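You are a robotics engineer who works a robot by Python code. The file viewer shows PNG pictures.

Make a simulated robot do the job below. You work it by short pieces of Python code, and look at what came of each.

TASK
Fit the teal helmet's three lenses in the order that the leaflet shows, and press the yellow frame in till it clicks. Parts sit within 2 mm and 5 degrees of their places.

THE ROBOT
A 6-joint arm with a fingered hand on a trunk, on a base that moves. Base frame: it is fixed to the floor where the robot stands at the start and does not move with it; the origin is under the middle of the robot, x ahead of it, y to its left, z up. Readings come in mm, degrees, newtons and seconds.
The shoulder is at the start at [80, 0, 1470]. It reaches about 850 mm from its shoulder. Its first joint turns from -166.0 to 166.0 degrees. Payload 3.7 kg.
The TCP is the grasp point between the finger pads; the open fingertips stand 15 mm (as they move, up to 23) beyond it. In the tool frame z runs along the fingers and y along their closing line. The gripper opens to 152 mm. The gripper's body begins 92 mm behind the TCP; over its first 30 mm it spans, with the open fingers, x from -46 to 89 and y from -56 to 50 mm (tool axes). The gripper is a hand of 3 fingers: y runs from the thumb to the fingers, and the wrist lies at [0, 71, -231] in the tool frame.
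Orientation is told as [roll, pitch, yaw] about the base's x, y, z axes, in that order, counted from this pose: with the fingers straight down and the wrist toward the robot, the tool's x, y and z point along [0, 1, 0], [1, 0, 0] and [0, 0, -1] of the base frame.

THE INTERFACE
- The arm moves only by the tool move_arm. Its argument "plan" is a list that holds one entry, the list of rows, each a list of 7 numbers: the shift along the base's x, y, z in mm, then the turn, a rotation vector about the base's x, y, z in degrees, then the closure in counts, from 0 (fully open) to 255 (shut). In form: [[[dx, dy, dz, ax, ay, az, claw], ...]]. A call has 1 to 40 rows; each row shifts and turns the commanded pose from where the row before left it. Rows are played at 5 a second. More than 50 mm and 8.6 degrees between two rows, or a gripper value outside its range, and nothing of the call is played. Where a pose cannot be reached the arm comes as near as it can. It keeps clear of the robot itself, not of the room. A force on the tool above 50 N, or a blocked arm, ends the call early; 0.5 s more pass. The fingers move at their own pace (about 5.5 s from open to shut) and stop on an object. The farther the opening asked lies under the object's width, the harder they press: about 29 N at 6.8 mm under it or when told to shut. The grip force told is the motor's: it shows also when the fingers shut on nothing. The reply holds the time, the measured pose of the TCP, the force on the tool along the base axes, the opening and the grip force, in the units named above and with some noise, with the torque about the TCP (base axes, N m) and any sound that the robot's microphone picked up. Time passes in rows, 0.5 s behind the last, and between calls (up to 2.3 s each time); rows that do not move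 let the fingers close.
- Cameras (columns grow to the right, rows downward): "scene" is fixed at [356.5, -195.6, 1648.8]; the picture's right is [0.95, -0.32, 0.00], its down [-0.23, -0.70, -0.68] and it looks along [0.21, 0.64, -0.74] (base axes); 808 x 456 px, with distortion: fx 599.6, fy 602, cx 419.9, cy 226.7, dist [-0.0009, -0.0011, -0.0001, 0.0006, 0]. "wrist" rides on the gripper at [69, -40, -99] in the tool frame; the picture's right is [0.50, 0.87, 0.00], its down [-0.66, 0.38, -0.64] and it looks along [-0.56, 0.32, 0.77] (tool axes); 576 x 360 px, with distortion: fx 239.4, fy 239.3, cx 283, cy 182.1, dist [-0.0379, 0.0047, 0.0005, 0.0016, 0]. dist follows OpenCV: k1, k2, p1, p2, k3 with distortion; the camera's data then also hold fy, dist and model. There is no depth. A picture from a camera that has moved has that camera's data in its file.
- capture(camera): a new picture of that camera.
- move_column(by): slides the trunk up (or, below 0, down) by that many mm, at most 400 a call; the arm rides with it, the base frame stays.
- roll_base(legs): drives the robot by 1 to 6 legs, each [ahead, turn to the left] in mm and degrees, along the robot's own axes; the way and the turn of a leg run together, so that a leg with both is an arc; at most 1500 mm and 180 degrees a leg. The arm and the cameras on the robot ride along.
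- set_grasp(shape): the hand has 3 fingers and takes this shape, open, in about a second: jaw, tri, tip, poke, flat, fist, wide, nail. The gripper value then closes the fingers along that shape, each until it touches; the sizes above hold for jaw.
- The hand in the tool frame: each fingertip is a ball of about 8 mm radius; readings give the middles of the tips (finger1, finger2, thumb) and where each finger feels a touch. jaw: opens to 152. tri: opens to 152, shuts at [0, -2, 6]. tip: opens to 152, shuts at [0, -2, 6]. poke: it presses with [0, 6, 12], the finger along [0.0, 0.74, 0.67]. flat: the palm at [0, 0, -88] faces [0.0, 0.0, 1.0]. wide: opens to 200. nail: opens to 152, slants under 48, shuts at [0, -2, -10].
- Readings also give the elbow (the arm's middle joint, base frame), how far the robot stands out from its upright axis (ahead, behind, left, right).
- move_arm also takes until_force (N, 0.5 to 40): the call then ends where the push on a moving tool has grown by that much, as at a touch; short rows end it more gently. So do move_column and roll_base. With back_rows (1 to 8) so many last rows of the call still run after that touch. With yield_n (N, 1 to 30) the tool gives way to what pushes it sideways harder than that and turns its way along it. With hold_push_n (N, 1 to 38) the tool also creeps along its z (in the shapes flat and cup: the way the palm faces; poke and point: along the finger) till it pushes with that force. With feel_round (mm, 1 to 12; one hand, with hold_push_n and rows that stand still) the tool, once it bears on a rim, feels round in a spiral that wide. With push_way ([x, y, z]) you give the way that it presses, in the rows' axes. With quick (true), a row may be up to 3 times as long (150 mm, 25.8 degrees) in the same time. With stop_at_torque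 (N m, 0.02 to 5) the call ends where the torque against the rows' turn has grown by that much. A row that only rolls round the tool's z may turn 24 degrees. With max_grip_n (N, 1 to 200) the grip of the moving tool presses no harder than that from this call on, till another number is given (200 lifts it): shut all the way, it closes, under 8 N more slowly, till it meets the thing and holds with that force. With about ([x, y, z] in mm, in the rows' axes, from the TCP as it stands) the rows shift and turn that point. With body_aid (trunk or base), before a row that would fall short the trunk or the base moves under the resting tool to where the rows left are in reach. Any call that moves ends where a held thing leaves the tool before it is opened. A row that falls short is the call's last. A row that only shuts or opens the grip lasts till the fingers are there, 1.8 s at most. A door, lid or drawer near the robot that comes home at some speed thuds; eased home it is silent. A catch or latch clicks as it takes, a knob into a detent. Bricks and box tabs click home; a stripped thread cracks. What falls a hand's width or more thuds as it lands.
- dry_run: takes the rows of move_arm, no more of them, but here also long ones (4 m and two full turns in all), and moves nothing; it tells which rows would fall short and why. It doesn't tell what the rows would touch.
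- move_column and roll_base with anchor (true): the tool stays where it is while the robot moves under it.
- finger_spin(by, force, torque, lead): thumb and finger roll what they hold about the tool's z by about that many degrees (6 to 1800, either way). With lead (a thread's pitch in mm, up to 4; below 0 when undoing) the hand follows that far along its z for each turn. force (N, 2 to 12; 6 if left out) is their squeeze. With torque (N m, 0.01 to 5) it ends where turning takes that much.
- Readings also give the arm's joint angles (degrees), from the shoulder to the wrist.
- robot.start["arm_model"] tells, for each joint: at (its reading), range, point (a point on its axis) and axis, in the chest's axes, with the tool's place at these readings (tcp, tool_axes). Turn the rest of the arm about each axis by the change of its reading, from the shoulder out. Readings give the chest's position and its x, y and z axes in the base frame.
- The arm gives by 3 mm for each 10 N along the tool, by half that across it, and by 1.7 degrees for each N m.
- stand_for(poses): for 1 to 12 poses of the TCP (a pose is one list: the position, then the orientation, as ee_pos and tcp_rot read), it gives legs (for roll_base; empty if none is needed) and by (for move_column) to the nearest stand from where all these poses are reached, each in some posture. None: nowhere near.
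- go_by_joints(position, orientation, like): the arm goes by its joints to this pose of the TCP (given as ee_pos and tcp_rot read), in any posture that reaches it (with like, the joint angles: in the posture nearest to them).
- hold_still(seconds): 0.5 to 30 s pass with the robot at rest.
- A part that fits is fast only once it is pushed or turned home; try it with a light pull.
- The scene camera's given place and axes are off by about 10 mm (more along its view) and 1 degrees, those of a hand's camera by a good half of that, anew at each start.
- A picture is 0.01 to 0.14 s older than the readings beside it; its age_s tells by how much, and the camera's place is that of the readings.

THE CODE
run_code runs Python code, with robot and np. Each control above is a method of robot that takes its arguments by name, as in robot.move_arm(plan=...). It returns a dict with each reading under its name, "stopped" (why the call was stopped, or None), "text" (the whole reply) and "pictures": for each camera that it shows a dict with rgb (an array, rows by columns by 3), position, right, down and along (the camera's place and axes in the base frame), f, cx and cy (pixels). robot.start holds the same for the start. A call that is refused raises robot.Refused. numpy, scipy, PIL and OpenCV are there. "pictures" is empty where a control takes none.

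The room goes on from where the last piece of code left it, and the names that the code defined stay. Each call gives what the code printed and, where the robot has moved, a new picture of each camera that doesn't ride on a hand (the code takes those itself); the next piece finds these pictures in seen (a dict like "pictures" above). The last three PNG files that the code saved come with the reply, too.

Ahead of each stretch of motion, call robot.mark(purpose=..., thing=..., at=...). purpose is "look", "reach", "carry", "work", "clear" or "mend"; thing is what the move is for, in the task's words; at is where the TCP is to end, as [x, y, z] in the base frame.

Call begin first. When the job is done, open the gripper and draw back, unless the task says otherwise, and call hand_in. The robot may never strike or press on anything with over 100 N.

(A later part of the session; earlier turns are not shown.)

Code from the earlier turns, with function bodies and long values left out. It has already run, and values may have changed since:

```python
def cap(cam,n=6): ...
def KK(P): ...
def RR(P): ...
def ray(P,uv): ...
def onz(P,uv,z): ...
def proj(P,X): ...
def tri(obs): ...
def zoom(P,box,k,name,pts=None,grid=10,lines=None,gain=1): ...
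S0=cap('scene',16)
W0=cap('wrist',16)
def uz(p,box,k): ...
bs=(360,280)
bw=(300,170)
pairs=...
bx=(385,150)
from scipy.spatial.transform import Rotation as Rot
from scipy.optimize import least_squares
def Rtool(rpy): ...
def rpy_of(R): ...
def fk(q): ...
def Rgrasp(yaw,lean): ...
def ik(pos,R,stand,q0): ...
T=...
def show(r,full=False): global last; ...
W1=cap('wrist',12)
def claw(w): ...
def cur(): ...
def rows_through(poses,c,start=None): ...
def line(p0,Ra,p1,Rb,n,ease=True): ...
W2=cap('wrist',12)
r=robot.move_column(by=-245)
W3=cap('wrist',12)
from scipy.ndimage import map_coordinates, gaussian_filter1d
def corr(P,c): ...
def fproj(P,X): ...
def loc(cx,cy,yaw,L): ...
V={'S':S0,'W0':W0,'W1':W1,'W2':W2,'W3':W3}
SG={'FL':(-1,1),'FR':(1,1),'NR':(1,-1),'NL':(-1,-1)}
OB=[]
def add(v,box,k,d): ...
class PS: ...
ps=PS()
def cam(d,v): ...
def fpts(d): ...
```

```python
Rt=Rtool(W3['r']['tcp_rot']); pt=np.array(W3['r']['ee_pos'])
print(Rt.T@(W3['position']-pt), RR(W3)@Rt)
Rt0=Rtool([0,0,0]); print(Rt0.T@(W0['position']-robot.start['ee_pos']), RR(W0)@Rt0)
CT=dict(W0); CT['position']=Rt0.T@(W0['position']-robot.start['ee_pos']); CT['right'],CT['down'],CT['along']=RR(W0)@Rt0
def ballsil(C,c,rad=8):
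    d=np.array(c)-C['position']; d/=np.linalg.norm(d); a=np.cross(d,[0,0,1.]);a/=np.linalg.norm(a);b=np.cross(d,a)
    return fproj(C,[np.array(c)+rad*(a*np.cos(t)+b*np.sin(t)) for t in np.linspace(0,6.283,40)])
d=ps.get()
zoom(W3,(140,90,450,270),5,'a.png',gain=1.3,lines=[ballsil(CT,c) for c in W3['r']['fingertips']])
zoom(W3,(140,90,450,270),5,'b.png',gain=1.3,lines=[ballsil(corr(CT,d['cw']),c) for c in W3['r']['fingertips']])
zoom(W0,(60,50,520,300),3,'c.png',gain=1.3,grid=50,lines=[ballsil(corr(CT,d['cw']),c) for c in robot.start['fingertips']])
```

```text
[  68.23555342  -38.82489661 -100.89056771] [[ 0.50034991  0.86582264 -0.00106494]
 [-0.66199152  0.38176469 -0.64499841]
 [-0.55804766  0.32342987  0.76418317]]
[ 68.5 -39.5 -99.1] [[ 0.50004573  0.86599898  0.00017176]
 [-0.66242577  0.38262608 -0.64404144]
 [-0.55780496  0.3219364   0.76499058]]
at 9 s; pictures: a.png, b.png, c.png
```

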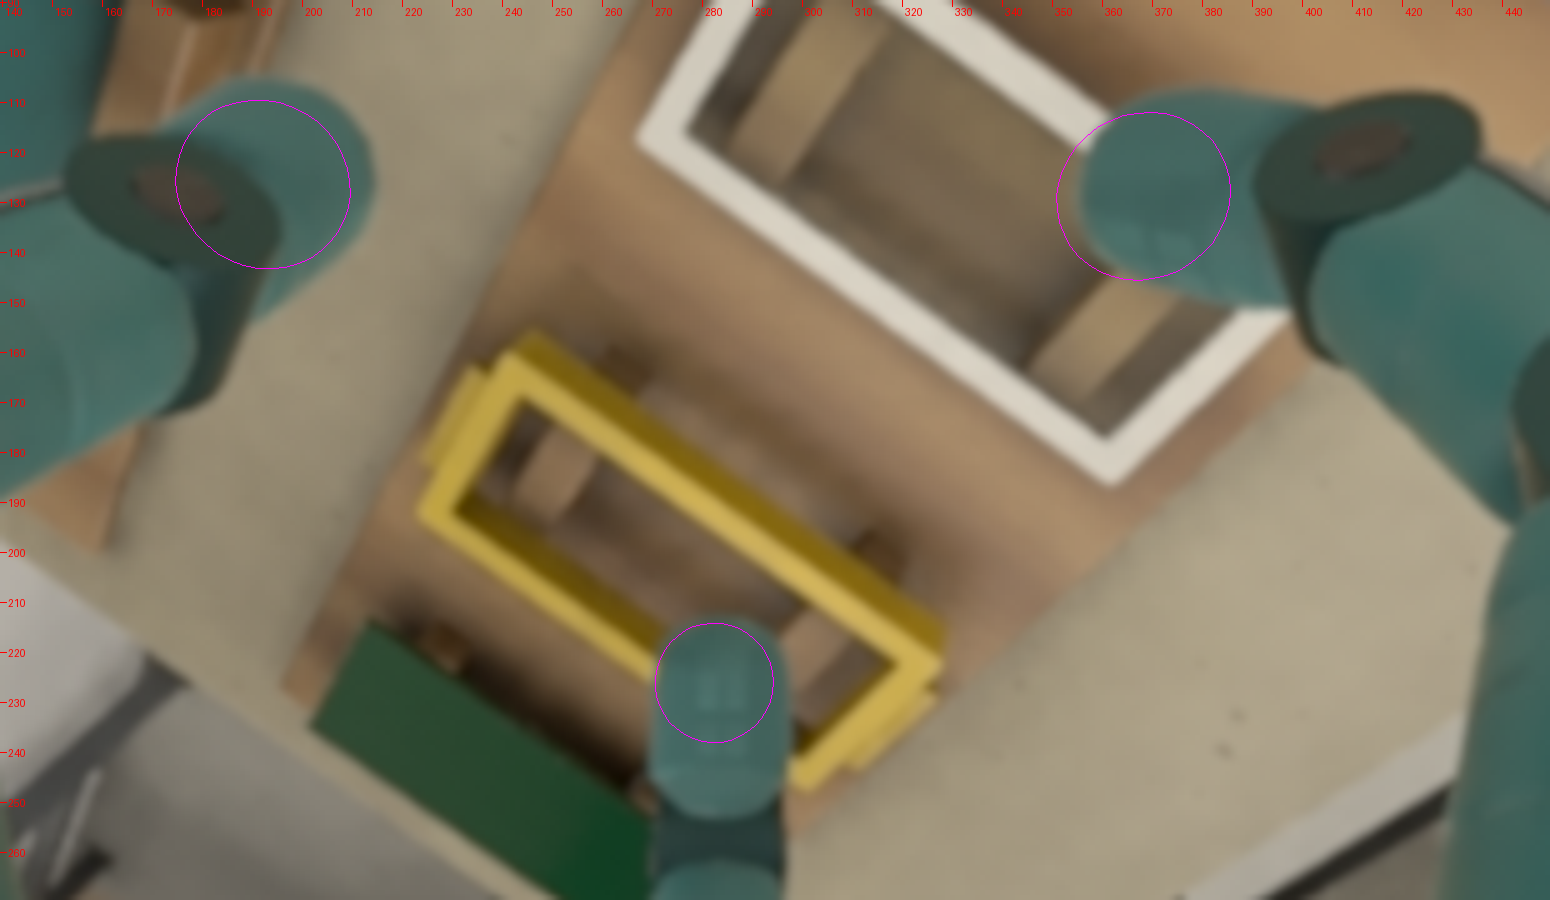

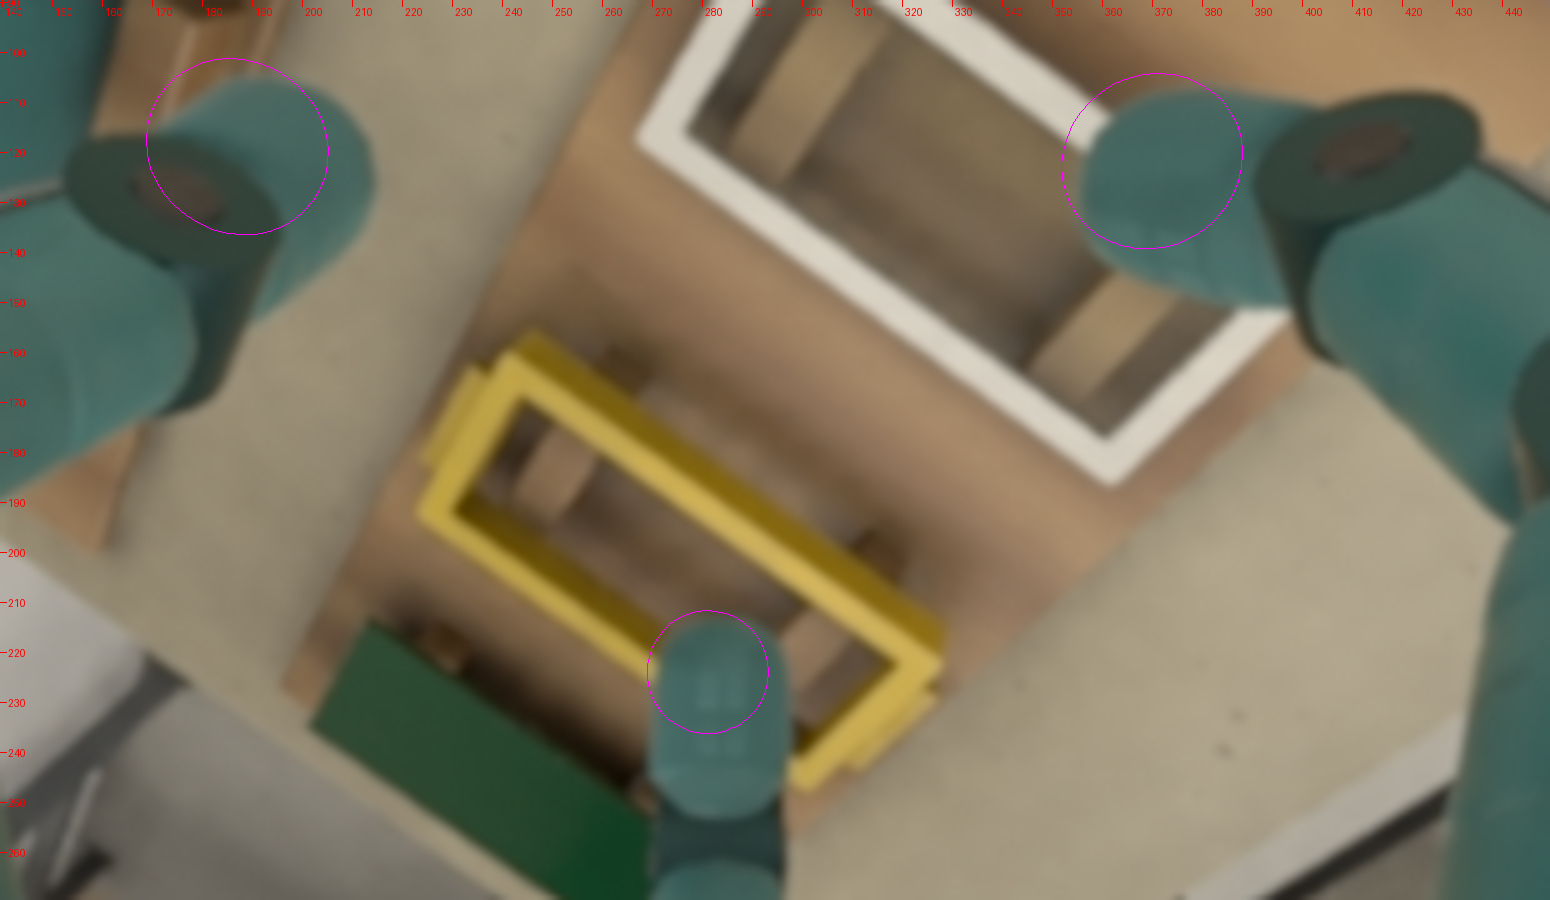

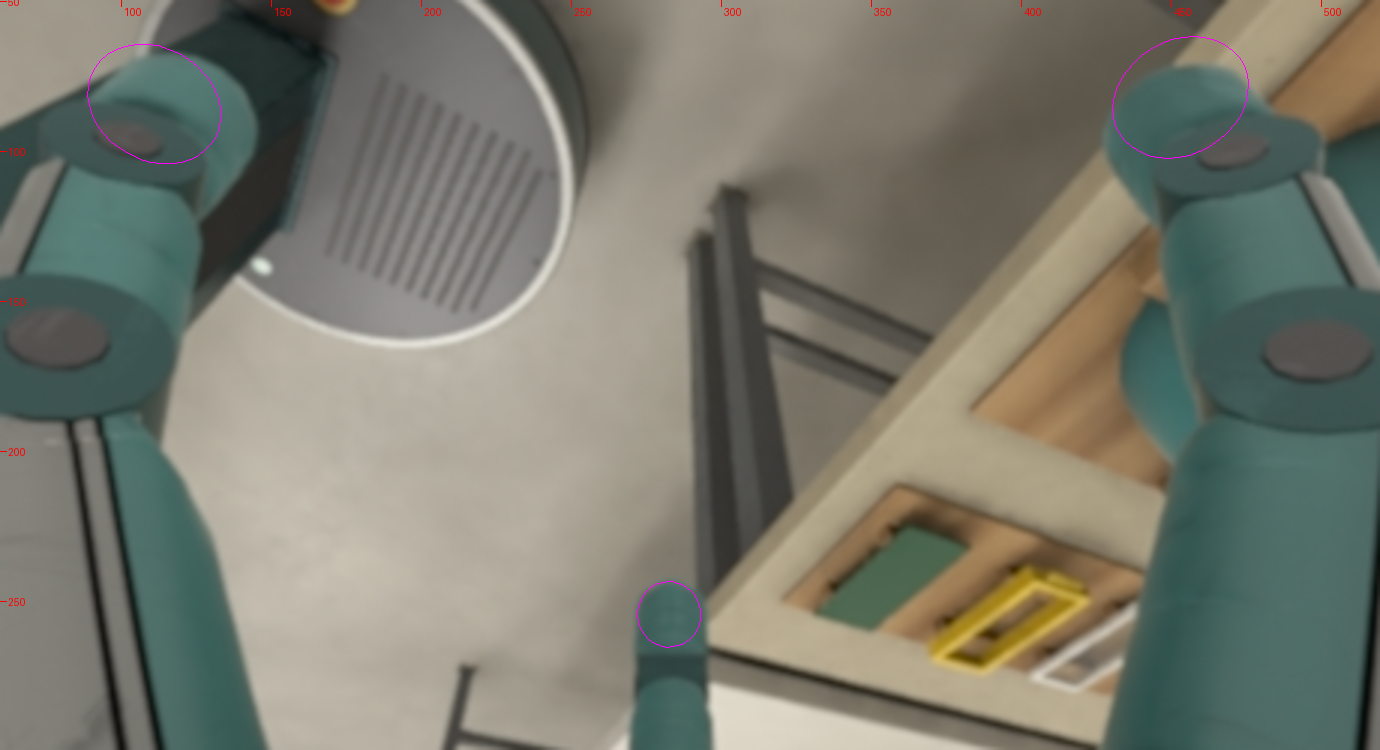

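```python
def lin(P):
    if 'lin' not in P: P['lin']=(P['f32']/255)**2.2
    return P['lin']
def edge(P,uv,n,rng=2.5,minc=0.015,test=None):
    I=lin(P); t=np.arange(-rng-3,rng+3.01,.1); q=uv+t[:,None]*n
    if q[:,0].min()<0 or q[:,1].min()<0 or q[:,0].max()>I.shape[1]-1 or q[:,1].max()>I.shape[0]-1: return None
    tg=np.array([-n[1],n[0]])
    pr=np.mean([np.stack([map_coordinates(I[...,c],[(q+s*tg)[:,1],(q+s*tg)[:,0]],order=1) for c in range(3)],1) for s in(-1,-.5,0,.5,1)],0)
    g=gaussian_filter1d(pr,6,axis=0,order=1,mode='nearest')*10; m=np.linalg.norm(g,axis=1); ok=np.abs(t)<=rng
    pk=[i for i in range(1,len(t)-1) if ok[i] and m[i]>=m[i-1] and m[i]>m[i+1] and m[i]>minc]
    if test: pk=[i for i in pk if test(pr[max(i-20,0)]**(1/2.2)*255,pr[min(i+20,len(t)-1)]**(1/2.2)*255)]
    if not pk: return None
    i=max(pk,key=lambda i:m[i]); return q[i]
def teal(c): return c[2]>c[0]*1.15 and c[1]>c[0]*1.2 and c[2]<c[1]*1.08 and c[2]>c[1]*.82
FS=[]
def addtips(P,tips,arcs,c0):
    C=corr(CT,c0); out=[]
    for c,(a0,a1) in zip(tips,arcs):
        ctr=fproj(C,c)[0]
        for q in ballsil(C,c,8.2):
            n=(q-ctr)/np.linalg.norm(q-ctr); a=np.degrees(np.arctan2(-n[1],n[0]))
            if (a-a0)%360<=a1-a0:
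                e=edge(P,q,n,5,test=lambda i,o:teal(i) and not teal(o))
                if e is not None: FS.append((np.array(c),e)); out.append(e)
    return out
c0=np.array([-2,0,0,0,0,0.])
e3=addtips(W3,W3['r']['fingertips'],[(125,235),(30,150),(-15,95)],c0)
e2=addtips(W2,W2['r']['fingertips'],[(125,235),(30,150),(-15,95)],c0)
e0=addtips(W0,robot.start['fingertips'],[(80,190),(30,150),(-10,100)],c0)
def ftips(d):
    C=corr(CT,d['cw']); D=ray(C,[e for _,e in FS]); X=np.array([c for c,_ in FS])-C['position']
    return (np.linalg.norm(np.cross(X,D),axis=1)-d['rad'][0])/0.5
p2=PS(); p2.add('cw',np.zeros(6),[4,4,5,.5,.5,.5]); p2.add('rad',8,.5); p2.solve(ftips); p2.pr(); print((ftips(p2.get())*.5).round(2))
ps.add('rad',8,.5); ps.solve(lambda d:np.r_[fpts(d),ftips(d)]); ps.pr(); d=ps.get(); print(np.sqrt(np.mean(fpts(d)**2))*.5,np.sqrt(np.mean(ftips(d)**2))*.5)
zoom(W3,(140,90,450,270),5,'b.png',gain=1.3,pts=e3,lines=[ballsil(corr(CT,d['cw']),c,d['rad'][0]) for c in W3['r']['fingertips']])
zoom(W0,(60,50,520,300),3,'c.png',gain=1.3,pts=e0,grid=50,lines=[ballsil(corr(CT,d['cw']),c,d['rad'][0]) for c in robot.start['fingertips']])
```

```text
cw [-4.96  1.14  0.33 -0.09 -1.32  0.3 ] +- [0.89 0.56 0.58 0.17 0.35 0.2 ]
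rad [8.36] +- [0.16]
[ 0.19  0.2   0.15 -0.05 -0.36 -0.48 -0.47 -0.46 -0.36 -0.06  0.3   0.52  0.5   0.42  0.03 -0.32 -0.51 -0.34 -0.09 -0.1   0.09  0.35 -0.16 -0.17 -0.1  -0.13 -0.08 -0.11
 -0.01  0.   -0.02  0.12  0.2   0.23 -0.05 -0.08 -0.08 -0.14 -0.26 -0.43 -0.42 -0.37 -0.21 -0.01  0.11  0.61 -0.24 -0.19 -0.04  0.22  0.41 -0.15 -0.04 -0.02  0.12  0.01
  0.14  0.86  0.63 -0.16  0.08  1.03  0.48  0.29  0.23  0.14 -0.08 -0.19 -0.51 -0.67 -0.62  0.63  0.42]
cw [-2.49  1.12  0.3  -0.07 -0.34  0.72] +- [0.33 0.33 0.51 0.1  0.13 0.11]
S [  0.79   1.73 -14.35  -0.07  -0.01   0.97] +- [5.16 5.39 3.11 0.31 0.29 0.19]
W0 [-0.39  1.39 -0.33 -0.02  0.08 -0.11] +- [1.37 1.29 1.67 0.12 0.12 0.13]
W1 [-0.17  1.52 -0.37  0.1   0.02 -0.08] +- [0.8  0.8  0.88 0.08 0.09 0.09]
W2 [-0.21  0.08 -0.13  0.02  0.03  0.03] +- [0.46 0.45 0.46 0.06 0.07 0.07]
W3 [ 0.05 -0.41  0.48 -0.05  0.01  0.04] +- [0.45 0.45 0.43 0.07 0.07 0.07]
w [684.1  242.87   5.59 803.15  51.15 107.84] +- [0.63 0.58 0.22 0.99 0.41 0.5 ]
g [485.72 223.92   5.28 799.95  49.83 106.9 ] +- [0.74 0.66 0.25 0.92 0.47 0.51]
b [784.13 252.16   5.46 800.46  50.98 108.09] +- [0.76 0.66 0.26 1.21 0.39 0.65]
y [584.85 233.65   5.44 810.8   50.95 107.46] +- [0.66 0.58 0.22 0.87 0.42 0.45]
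rad [8.35] +- [0.14]
0.3278464125762968 0.40784248268649576
at 9 s; pictures: b.png, c.png
```

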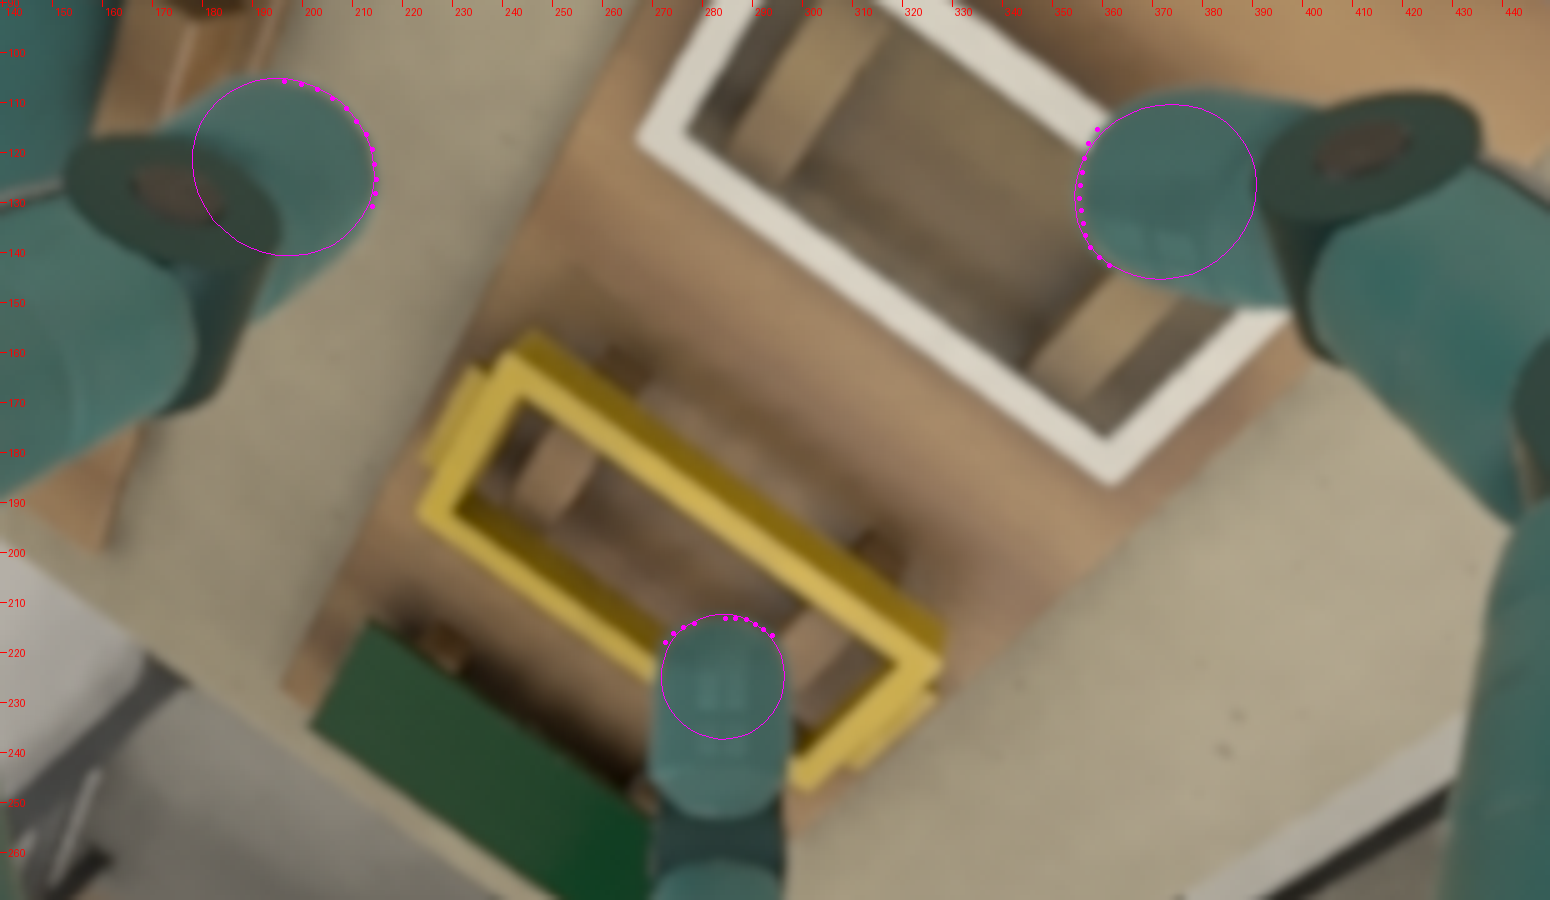

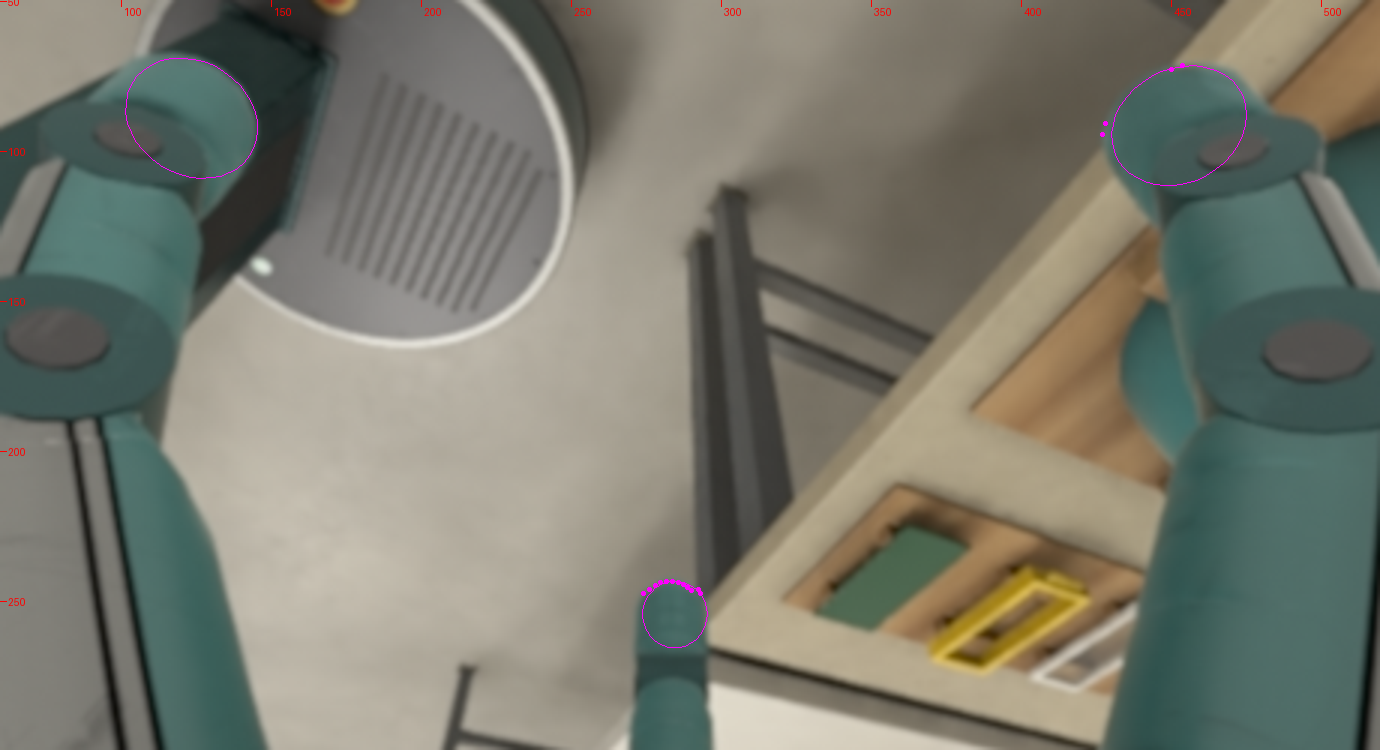

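```python
d=ps.get()
CS=cam(d,'S'); C2=cam(d,'W2')
zoom(W2,(110,0,220,75),14,'a.png',gain=1.8)
for nm,a,b in [('NL top',(605,915),(570,190)),('NR top',(1050,770),(612,68)),('FL top',(240,305),(366,50))]:
    print(nm,tri([(CS,uz(a,bx,14)),(C2,uz(b,(0,0),3))]))
X=onz(CS,[uz(p,bx,14) for p in [(240,305),(665,180),(1050,770),(605,915),(378,530),(470,668),(790,400),(890,540)]],934); print(X.round(1))
print(np.linalg.norm(X[4]-X[5]),np.linalg.norm(X[6]-X[7]))
for z in (920,922,924): print(z,onz(CS,uz((605,992),bx,14),z))
```

```text
NL top (array([586.22744439, 445.77934466, 931.7356957 ]), [array([0.5, 0.8]), array([-1.2, -0.2])])
NR top (array([644.31779627, 448.61253207, 935.26946921]), [array([0.8, 1.2]), array([-2. , -0.4])])
FL top (array([574.55933639, 562.30537498, 933.48973731]), [array([-0. , -0.1]), array([0.2, 0.1])])
[[574.4 561.5 934. ]
 [634.  568.3 934. ]
 [644.5 452.8 934. ]
 [585.3 445.8 934. ]
 [579.  516.8 934. ]
 [582.6 490.2 934. ]
 [635.8 524.1 934. ]
 [639.4 496.4 934. ]]
26.794057643717718 27.94825842427732
920 [[585.7781179  446.23388789 920.        ]]
922 [[585.14956385 444.4661532  922.        ]]
924 [[584.52100981 442.69841851 924.        ]]
at 9 s; pictures: a.png
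```

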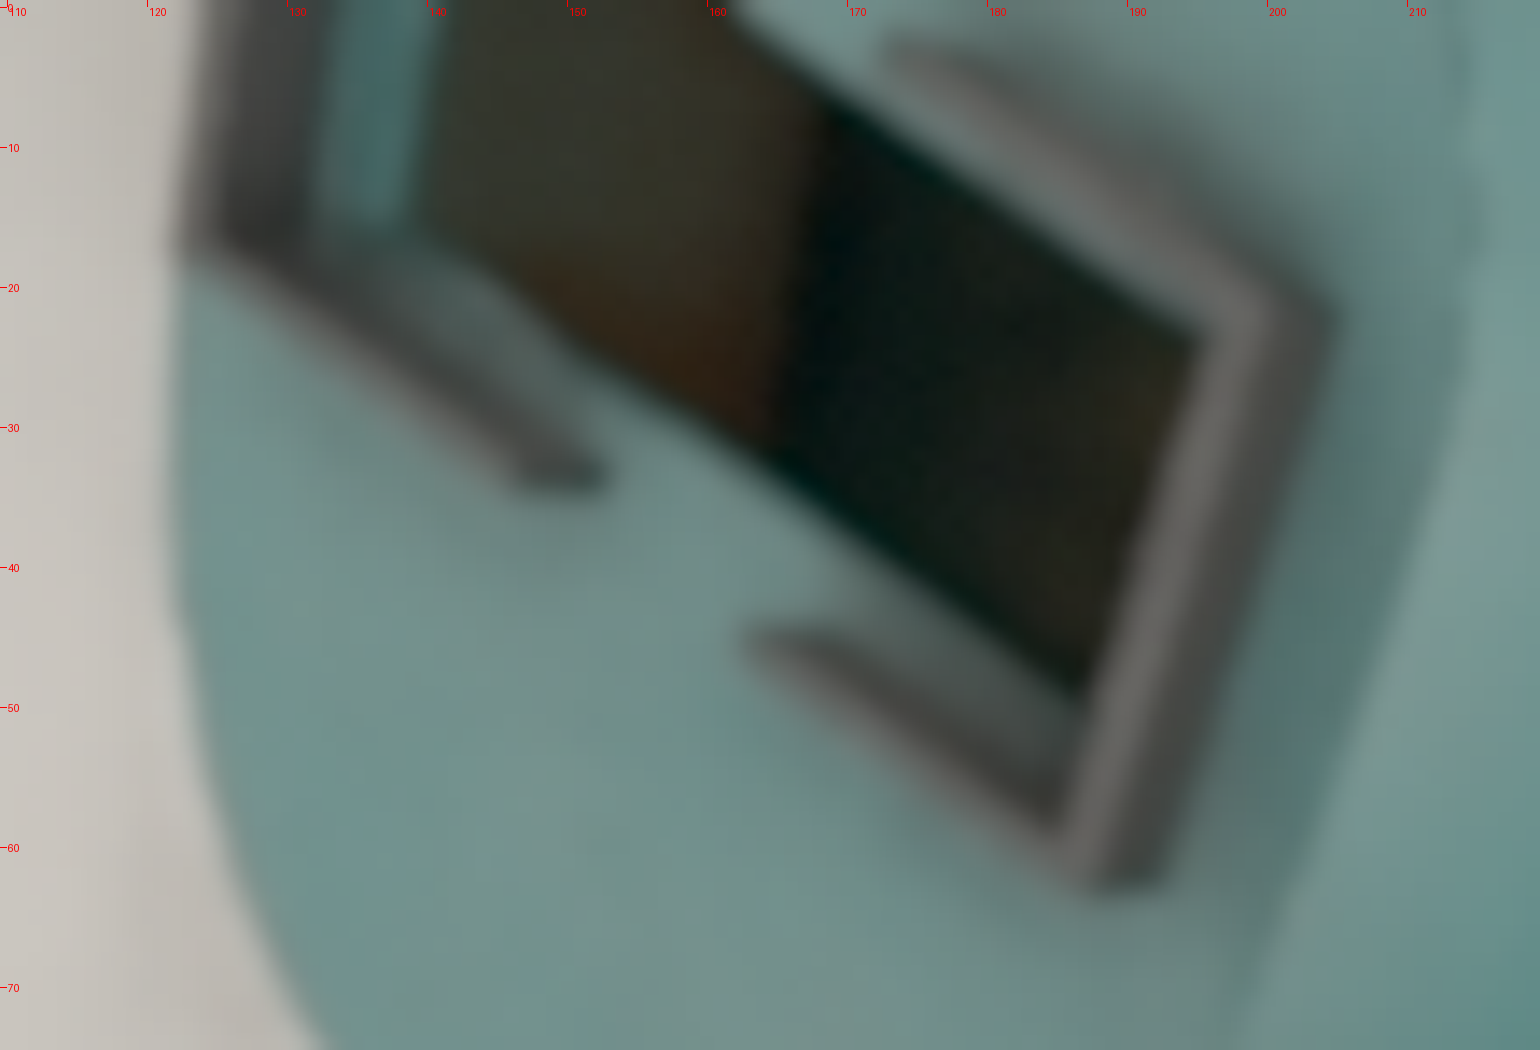

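```python
def iswhite(c): return c.min()>150 and c[2]>c[0]*.78
def isgreen(c): return c[1]>c[0]*1.15 and c[1]>c[2]*1.22
def isblue(c): return c[2]>c[0]*1.15 and c[2]>c[1]*1.08
def isyel(c): return c[2]<c[0]*.5 and c[1]>c[0]*.72
def isybright(c): return isyel(c) and c[0]>160
TEST={'w':iswhite,'g':isgreen,'b':isblue,'y':isybright}
SIDES=[(0,1),(0,-1),(1,1),(1,-1)]
def sidept(o,th,ax,sg,t,low):
    t=np.atleast_1d(t); z=o[3]-th*np.asarray(low)*np.ones_like(t); ax=np.asarray(ax)
    return loc(o[0],o[1],o[2],np.c_[np.where(ax==0,sg,t)*o[4]/2,np.where(ax==0,t,sg)*o[5]/2,z])
def collect(d,v,n,rng=2.0):
    C=cam(d,v);o=d[n];out=[]
    for ax,sg in SIDES:
        nr=loc(0,0,o[2],[sg*(ax==0),sg*(ax==1),0])[0]
        low=float((C['position']-sidept(o,0,ax,sg,0.,0)[0])@nr>0 and n!='y')
        for t in np.linspace(-.85,.85,14 if ax==0 else 7):
            if n=='y' and ax==1 and abs(t)<.8: continue
            a,b=fproj(C,sidept(o,d['t'+n][0],ax,sg,np.array([t,t+.02]),low)); tg=(b-a)/np.linalg.norm(b-a); nn=np.array([-tg[1],tg[0]])
            if nn@(a-fproj(C,o[[0,1,3]])[0])<0: nn=-nn
            e=edge(V[v],a,nn,rng,minc=.008,test=lambda i,u:TEST[n](i) and not TEST[n](u) and not teal(u))
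            if e is not None: out.append((ax,sg,t,low,*e,*nn))
    return np.array(out)
for n in 'wgby':
    ps.add('t'+n,3,1.5)
for n in 'wgb':
    i=ps.ix[n].start; ps.m[i+4:i+6]=[51,108]; ps.sd[i+4:i+6]=.3
ps.add('bias',np.zeros(8),.3)
ED={}
def fedges(d):
    out=[]
    for (v,n),E in ED.items():
        if not len(E): continue
        a=fproj(cam(d,v),sidept(d[n],d['t'+n][0],E[:,0],E[:,1],E[:,2],E[:,3]))
        r=(((a-E[:,4:6])*E[:,6:8]).sum(1)+d['bias']['wgby'.index(n)+4*(v[0]=='S')])/.35
        out.append(r/(1+(r/2)**2)**.25)
    return np.concatenate(out)
for it in range(2):
    d=ps.get(); ED={(v,n):collect(d,v,n) for v in V for n in 'wgby'}
    ps.solve(lambda d:np.r_[fedges(d),.2*fpts(d),.5*ftips(d)])
ps.pr(); d=ps.get(); print({k:len(E) for k,E in ED.items()}, np.std(fedges(d))*.35)
zoom(W3,(180,0,576,300),4,'a.png',pts=np.concatenate([ED['W3',n][:,4:6] for n in 'wgby']))
```

```text
cw [-1.93  0.73  0.34  0.09 -0.13  0.84] +- [0.32 0.37 0.83 0.08 0.11 0.13]
S [  1.59  -9.28 -12.23   0.55   0.07   0.91] +- [3.51 3.75 2.16 0.21 0.2  0.14]
W0 [ 0.02  0.91 -0.41  0.04  0.05  0.07] +- [1.24 1.11 1.49 0.11 0.12 0.11]
W1 [ 0.04  0.62 -0.79  0.06  0.04  0.07] +- [0.78 0.74 0.77 0.08 0.08 0.07]
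W2 [-0.01  0.3  -0.43 -0.04 -0.07 -0.04] +- [0.45 0.44 0.41 0.06 0.06 0.06]
W3 [ 0.09 -0.45  0.73  0.02  0.04 -0.01] +- [0.44 0.43 0.39 0.06 0.07 0.06]
w [683.75 242.82   5.51 803.36  50.79 107.7 ] +- [0.57 0.54 0.17 0.9  0.17 0.21]
g [484.67 223.91   5.55 801.63  51.15 107.86] +- [0.6  0.62 0.2  0.9  0.23 0.23]
b [783.13 252.02   5.5  800.01  50.95 107.99] +- [0.61 0.64 0.16 0.99 0.16 0.23]
y [584.32 233.51   5.47 810.78  49.61 106.44] +- [0.56 0.55 0.19 0.84 0.39 0.44]
rad [8.33] +- [0.24]
tw [2.66] +- [0.48]
tg [-0.] +- [0.41]
tb [0.59] +- [0.49]
ty [3.] +- [1.5]
bias [-0.02  0.12  0.1   0.57 -0.15  0.17  0.16  0.38] +- [0.08 0.09 0.09 0.1  0.09 0.1  0.1  0.13]
{('S', 'w'): 42, ('S', 'g'): 41, ('S', 'b'): 37, ('S', 'y'): 32, ('W0', 'w'): 9, ('W0', 'g'): 39, ('W0', 'b'): 0, ('W0', 'y'): 32, ('W1', 'w'): 26, ('W1', 'g'): 37, ('W1', 'b'): 27, ('W1', 'y'): 32, ('W2', 'w'): 38, ('W2', 'g'): 40, ('W2', 'b'): 34, ('W2', 'y'): 32, ('W3', 'w'): 35, ('W3', 'g'): 29, ('W3', 'b'): 21, ('W3', 'y'): 26} 0.193035501168715
at 9 s; pictures: a.png
```

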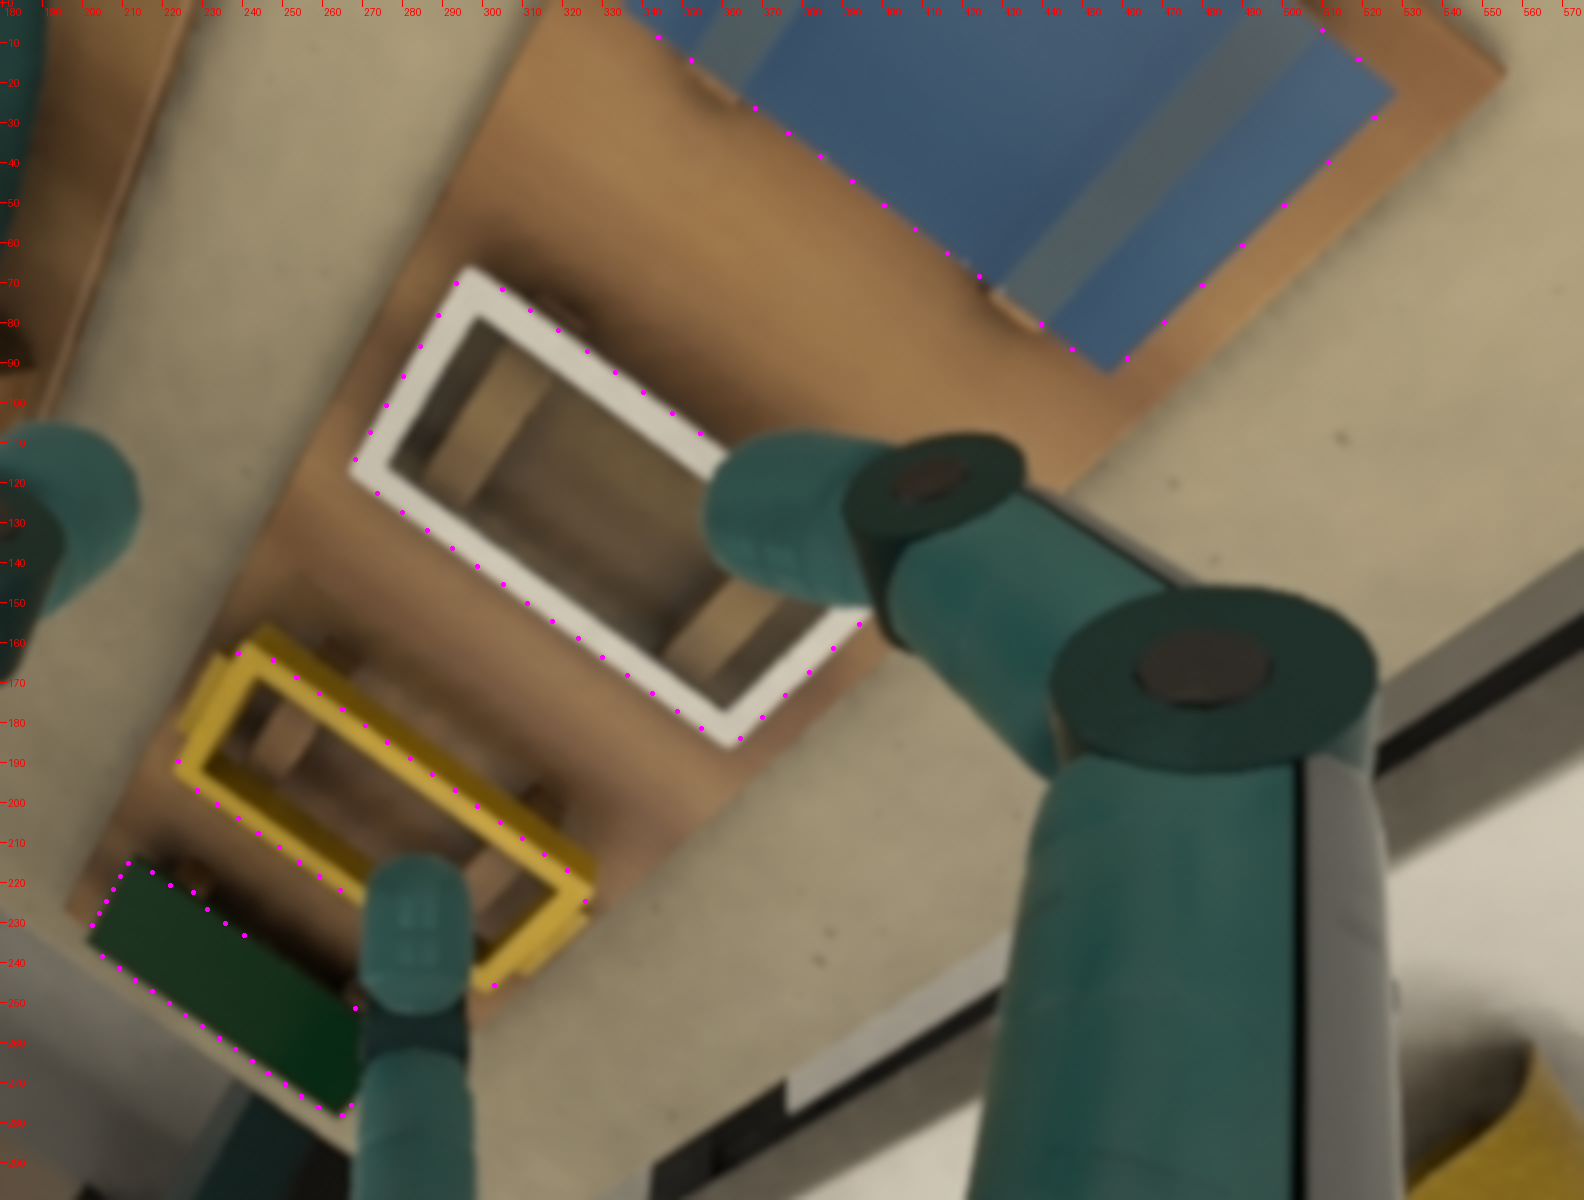

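```python
def toolpose(P):
    R=RR(P).T@RR(CT); return P['position']-R@CT['position'],R
def now():
    return toolpose(cap('wrist',4))
PIN=np.array([0,18.8,6.]); LEAN=20
def gpose(cx,cy,yaw,z,off=1.5):
    R=Rgrasp(yaw-90,LEAN); return loc(cx,cy,yaw,[0,off,z])[0]-R@PIN,R
p0,Ra=now(); print(p0,rpy_of(Ra))
o=d['w']; p1,Rb=gpose(o[0],o[1],o[2],802.7); print(p1,rpy_of(Rb))
robot.mark(purpose='reach',thing='white-rimmed lens',at=p1.tolist())
r=robot.move_arm(plan=[rows_through(line(p0,Ra,p1,Rb,7),claw(76),(p0,Ra))]); show(r)
W4=cap('wrist',12); W4['r']=r; print(toolpose(W4)[0],rpy_of(toolpose(W4)[1]))
def rect(o,z=None,W=None,L=None): return loc(o[0],o[1],o[2],[[a*(W or o[4])/2,b*(L or o[5])/2,o[3] if z is None else z] for a,b in [(-1,1),(1,1),(1,-1),(-1,-1),(-1,1)]])
zoom(W4,(130,60,500,300),4,'a.png',grid=20,lines=[fproj(corr(W4,d['cw']),rect(d['w']))])
```

```text
[679.81838936 254.31699594 898.87604591] [  0.08060891  20.00272842 -85.37875262]
[682.1105609  259.85951482 814.76813442] [  0.          20.         -84.49360186]
clock: 10.5
ee_pos: [681.2, 259.2, 810.5]
tcp_rot: [0.0, 20.0, -84.2]
force: [0.0, -0.3, 0.1]
torque: [0.0, 0.01, 0.02]
width: 76.1
finger_force: 0.1
shape: jaw
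fingertips: [[39.7, 23.0, 5.9], [-39.5, 23.1, 6.6], [0.0, -46.2, 6.5]]
joint angles: [-14.0, 31.3, 0.0, 77.7, 59.1, -92.4, 110.7]
joints allow a turn about the tool's z of: [50.0, -40.0]
chest position: [164.7, 0.5, 1225.1]
[682.07474452 259.22338021 813.38079199] [ -0.10184358  20.00768203 -84.36677352]
at 11 s; pictures: scene, a.png
```

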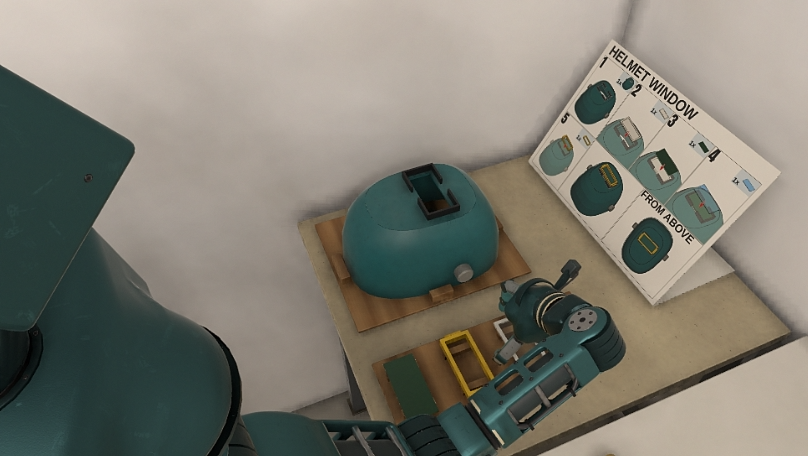

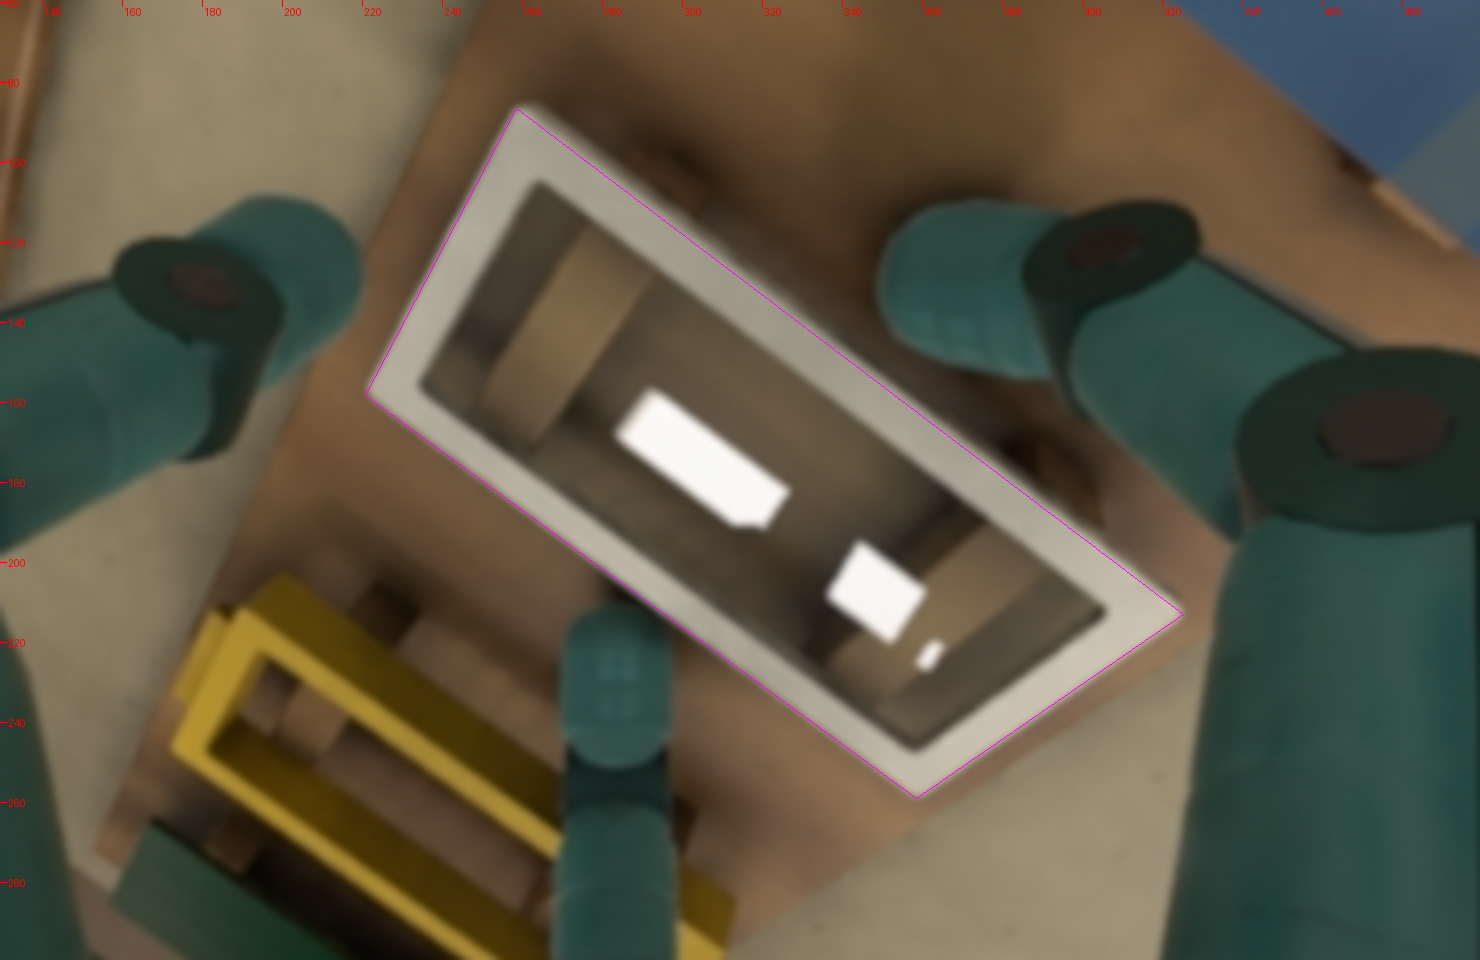

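```python
V['W4']=W4; ps.add('W4',np.zeros(6),[.5,.5,.5,.08,.08,.08])
for n in 'wgb':
    i=ps.ix['t'+n].start; ps.m[i]={'w':3,'g':2.5,'b':1.2}[n]; ps.sd[i]=.8
d=ps.get()
for n in 'wyb': ED['W4',n]=collect(d,'W4',n,2.5)
ps.solve(lambda d:np.r_[fedges(d),.2*fpts(d),.5*ftips(d)]); ps.pr(); d=ps.get()
for i in range(3):
    c=robot.capture(camera='wrist'); print(c['taken'],toolpose(c['pictures']['wrist'])[0])
print(c['text'])
```

```text
cw [-1.9   0.61  0.43  0.13 -0.12  0.85] +- [0.29 0.35 0.82 0.07 0.1  0.12]
S [  2.17  -8.06 -12.49   0.47   0.09   0.89] +- [3.38 3.67 2.07 0.21 0.2  0.13]
W0 [ 0.11  0.92 -0.57  0.03  0.05  0.08] +- [1.23 1.07 1.48 0.11 0.11 0.11]
W1 [ 0.17  0.65 -0.82  0.05  0.04  0.06] +- [0.77 0.71 0.76 0.08 0.08 0.07]
W2 [-0.03  0.31 -0.66 -0.07 -0.08 -0.05] +- [0.44 0.43 0.4  0.06 0.06 0.06]
W3 [ 0.1  -0.47  0.45  0.01  0.03 -0.03] +- [0.36 0.35 0.3  0.06 0.06 0.06]
w [683.81 242.81   5.38 803.21  50.6  107.6 ] +- [0.48 0.42 0.16 0.81 0.16 0.19]
g [484.81 223.92   5.56 802.02  51.13 107.89] +- [0.52 0.55 0.19 0.82 0.23 0.23]
b [783.24 252.04   5.53 800.16  50.84 107.94] +- [0.51 0.52 0.15 0.89 0.15 0.23]
y [584.44 233.51   5.46 810.96  49.65 106.65] +- [0.48 0.44 0.17 0.79 0.34 0.34]
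rad [8.34] +- [0.24]
tw [1.96] +- [0.33]
tg [0.43] +- [0.38]
tb [0.53] +- [0.4]
ty [3.] +- [1.5]
bias [ 0.09  0.06  0.12  0.55 -0.02  0.14  0.19  0.36] +- [0.07 0.08 0.08 0.09 0.08 0.1  0.09 0.11]
W4 [0.01 0.04 0.55 0.05 0.01 0.04] +- [0.37 0.36 0.33 0.06 0.07 0.06]
 [682.07474452 259.22338021 813.38079199]
 [682.07474452 259.22338021 813.38079199]
 [682.07474452 259.22338021 813.38079199]
taken
at 11 s; pictures: none, as the robot has not moved
```

```python
CMD=(p1,Rb)
r=robot.move_arm(plan=[[[0,0,0,0,0,0,claw(57)]]*3],max_grip_n=14); show(r)
W5=cap('wrist',12); W5['r']=r; print(toolpose(W5)[0],rpy_of(toolpose(W5)[1]))
zoom(W5,(130,60,500,300),4,'a.png',grid=20,lines=[fproj(corr(W5,d['cw']),rect(d['w']))])
```

```text
clock: 12.4
ee_pos: [681.3, 259.1, 810.9]
tcp_rot: [-0.1, 20.0, -84.4]
force: [-0.7, 0.4, 0.1]
mean force: [-0.21, 0.08, 0.15]
torque: [0.03, 0.01, -0.03]
width: 57.8
finger_force: 0.1
shape: jaw
fingertips: [[33.3, 19.0, 6.1], [-33.0, 18.8, 5.9], [0.8, -36.4, 6.2]]
touch: [[26.3, 19.4, 5.8], [-24.1, 18.6, 5.7], -]
joint angles: [-14.0, 31.3, 0.0, 77.8, 59.1, -92.4, 110.7]
joints allow a turn about the tool's z of: [50.0, -40.0]
chest position: [164.6, 0.4, 1225.1]
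[682.14242162 259.07869827 813.7324378 ] [ -0.05891034  20.00813138 -84.39180763]
at 12 s; pictures: scene, a.png
```

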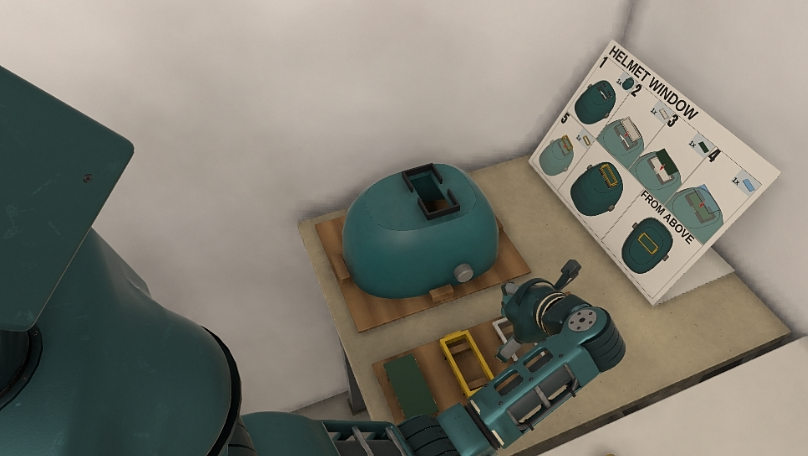

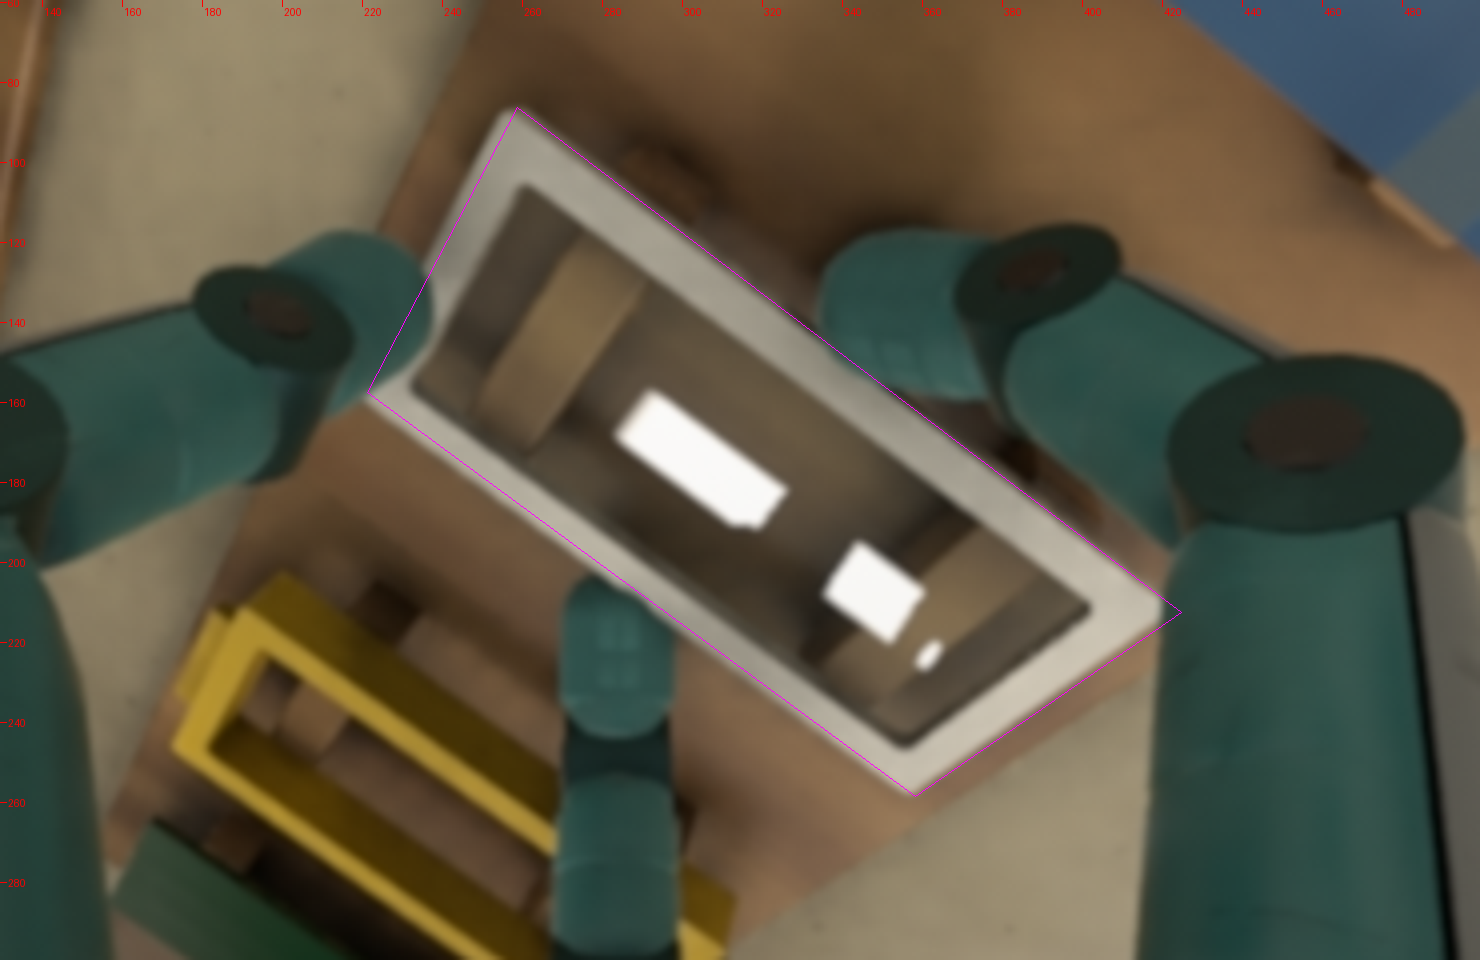

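```python
print(toolpose(W2)[0])
ph,Rh=gpose(609.5,507,5.5,934+14)
robot.mark(purpose='carry',thing='white-rimmed lens',at=(ph-[0,0,18]).tolist())
GW=57
r=robot.move_arm(plan=[[[0,0,z,0,0,0,claw(GW)] for z in (3,6,8,8)]]); show(r)
W6=cap('wrist',12); W6['r']=r; print(toolpose(W6)[0],rpy_of(toolpose(W6)[1]))
zoom(W6,(130,60,500,300),4,'a.png',grid=20,lines=[fproj(corr(W5,d['cw']),rect(d['w']))])
```

```text
[ 678.62738991  253.68184637 1141.12872127]
clock: 13.7
ee_pos: [682.5, 259.0, 837.6]
tcp_rot: [-0.1, 20.0, -84.4]
force: [0.7, 0.4, -0.2]
torque: [0.01, 0.0, -0.04]
width: 56.8
finger_force: 0.1
shape: jaw
fingertips: [[31.8, 18.8, 5.9], [-32.2, 18.8, 6.6], [0.8, -36.4, 6.2]]
touch: [[25.1, 18.9, 5.0], [-26.1, 19.5, 6.6], -]
joint angles: [-14.0, 32.4, 0.0, 81.4, 59.3, -94.9, 114.8]
joints allow a turn about the tool's z of: [50.0, -30.0]
chest position: [164.7, 0.5, 1225.1]
[681.50462481 259.46917372 837.98441538] [ -0.01696032  20.02336185 -84.42395129]
at 14 s; pictures: scene, a.png
```

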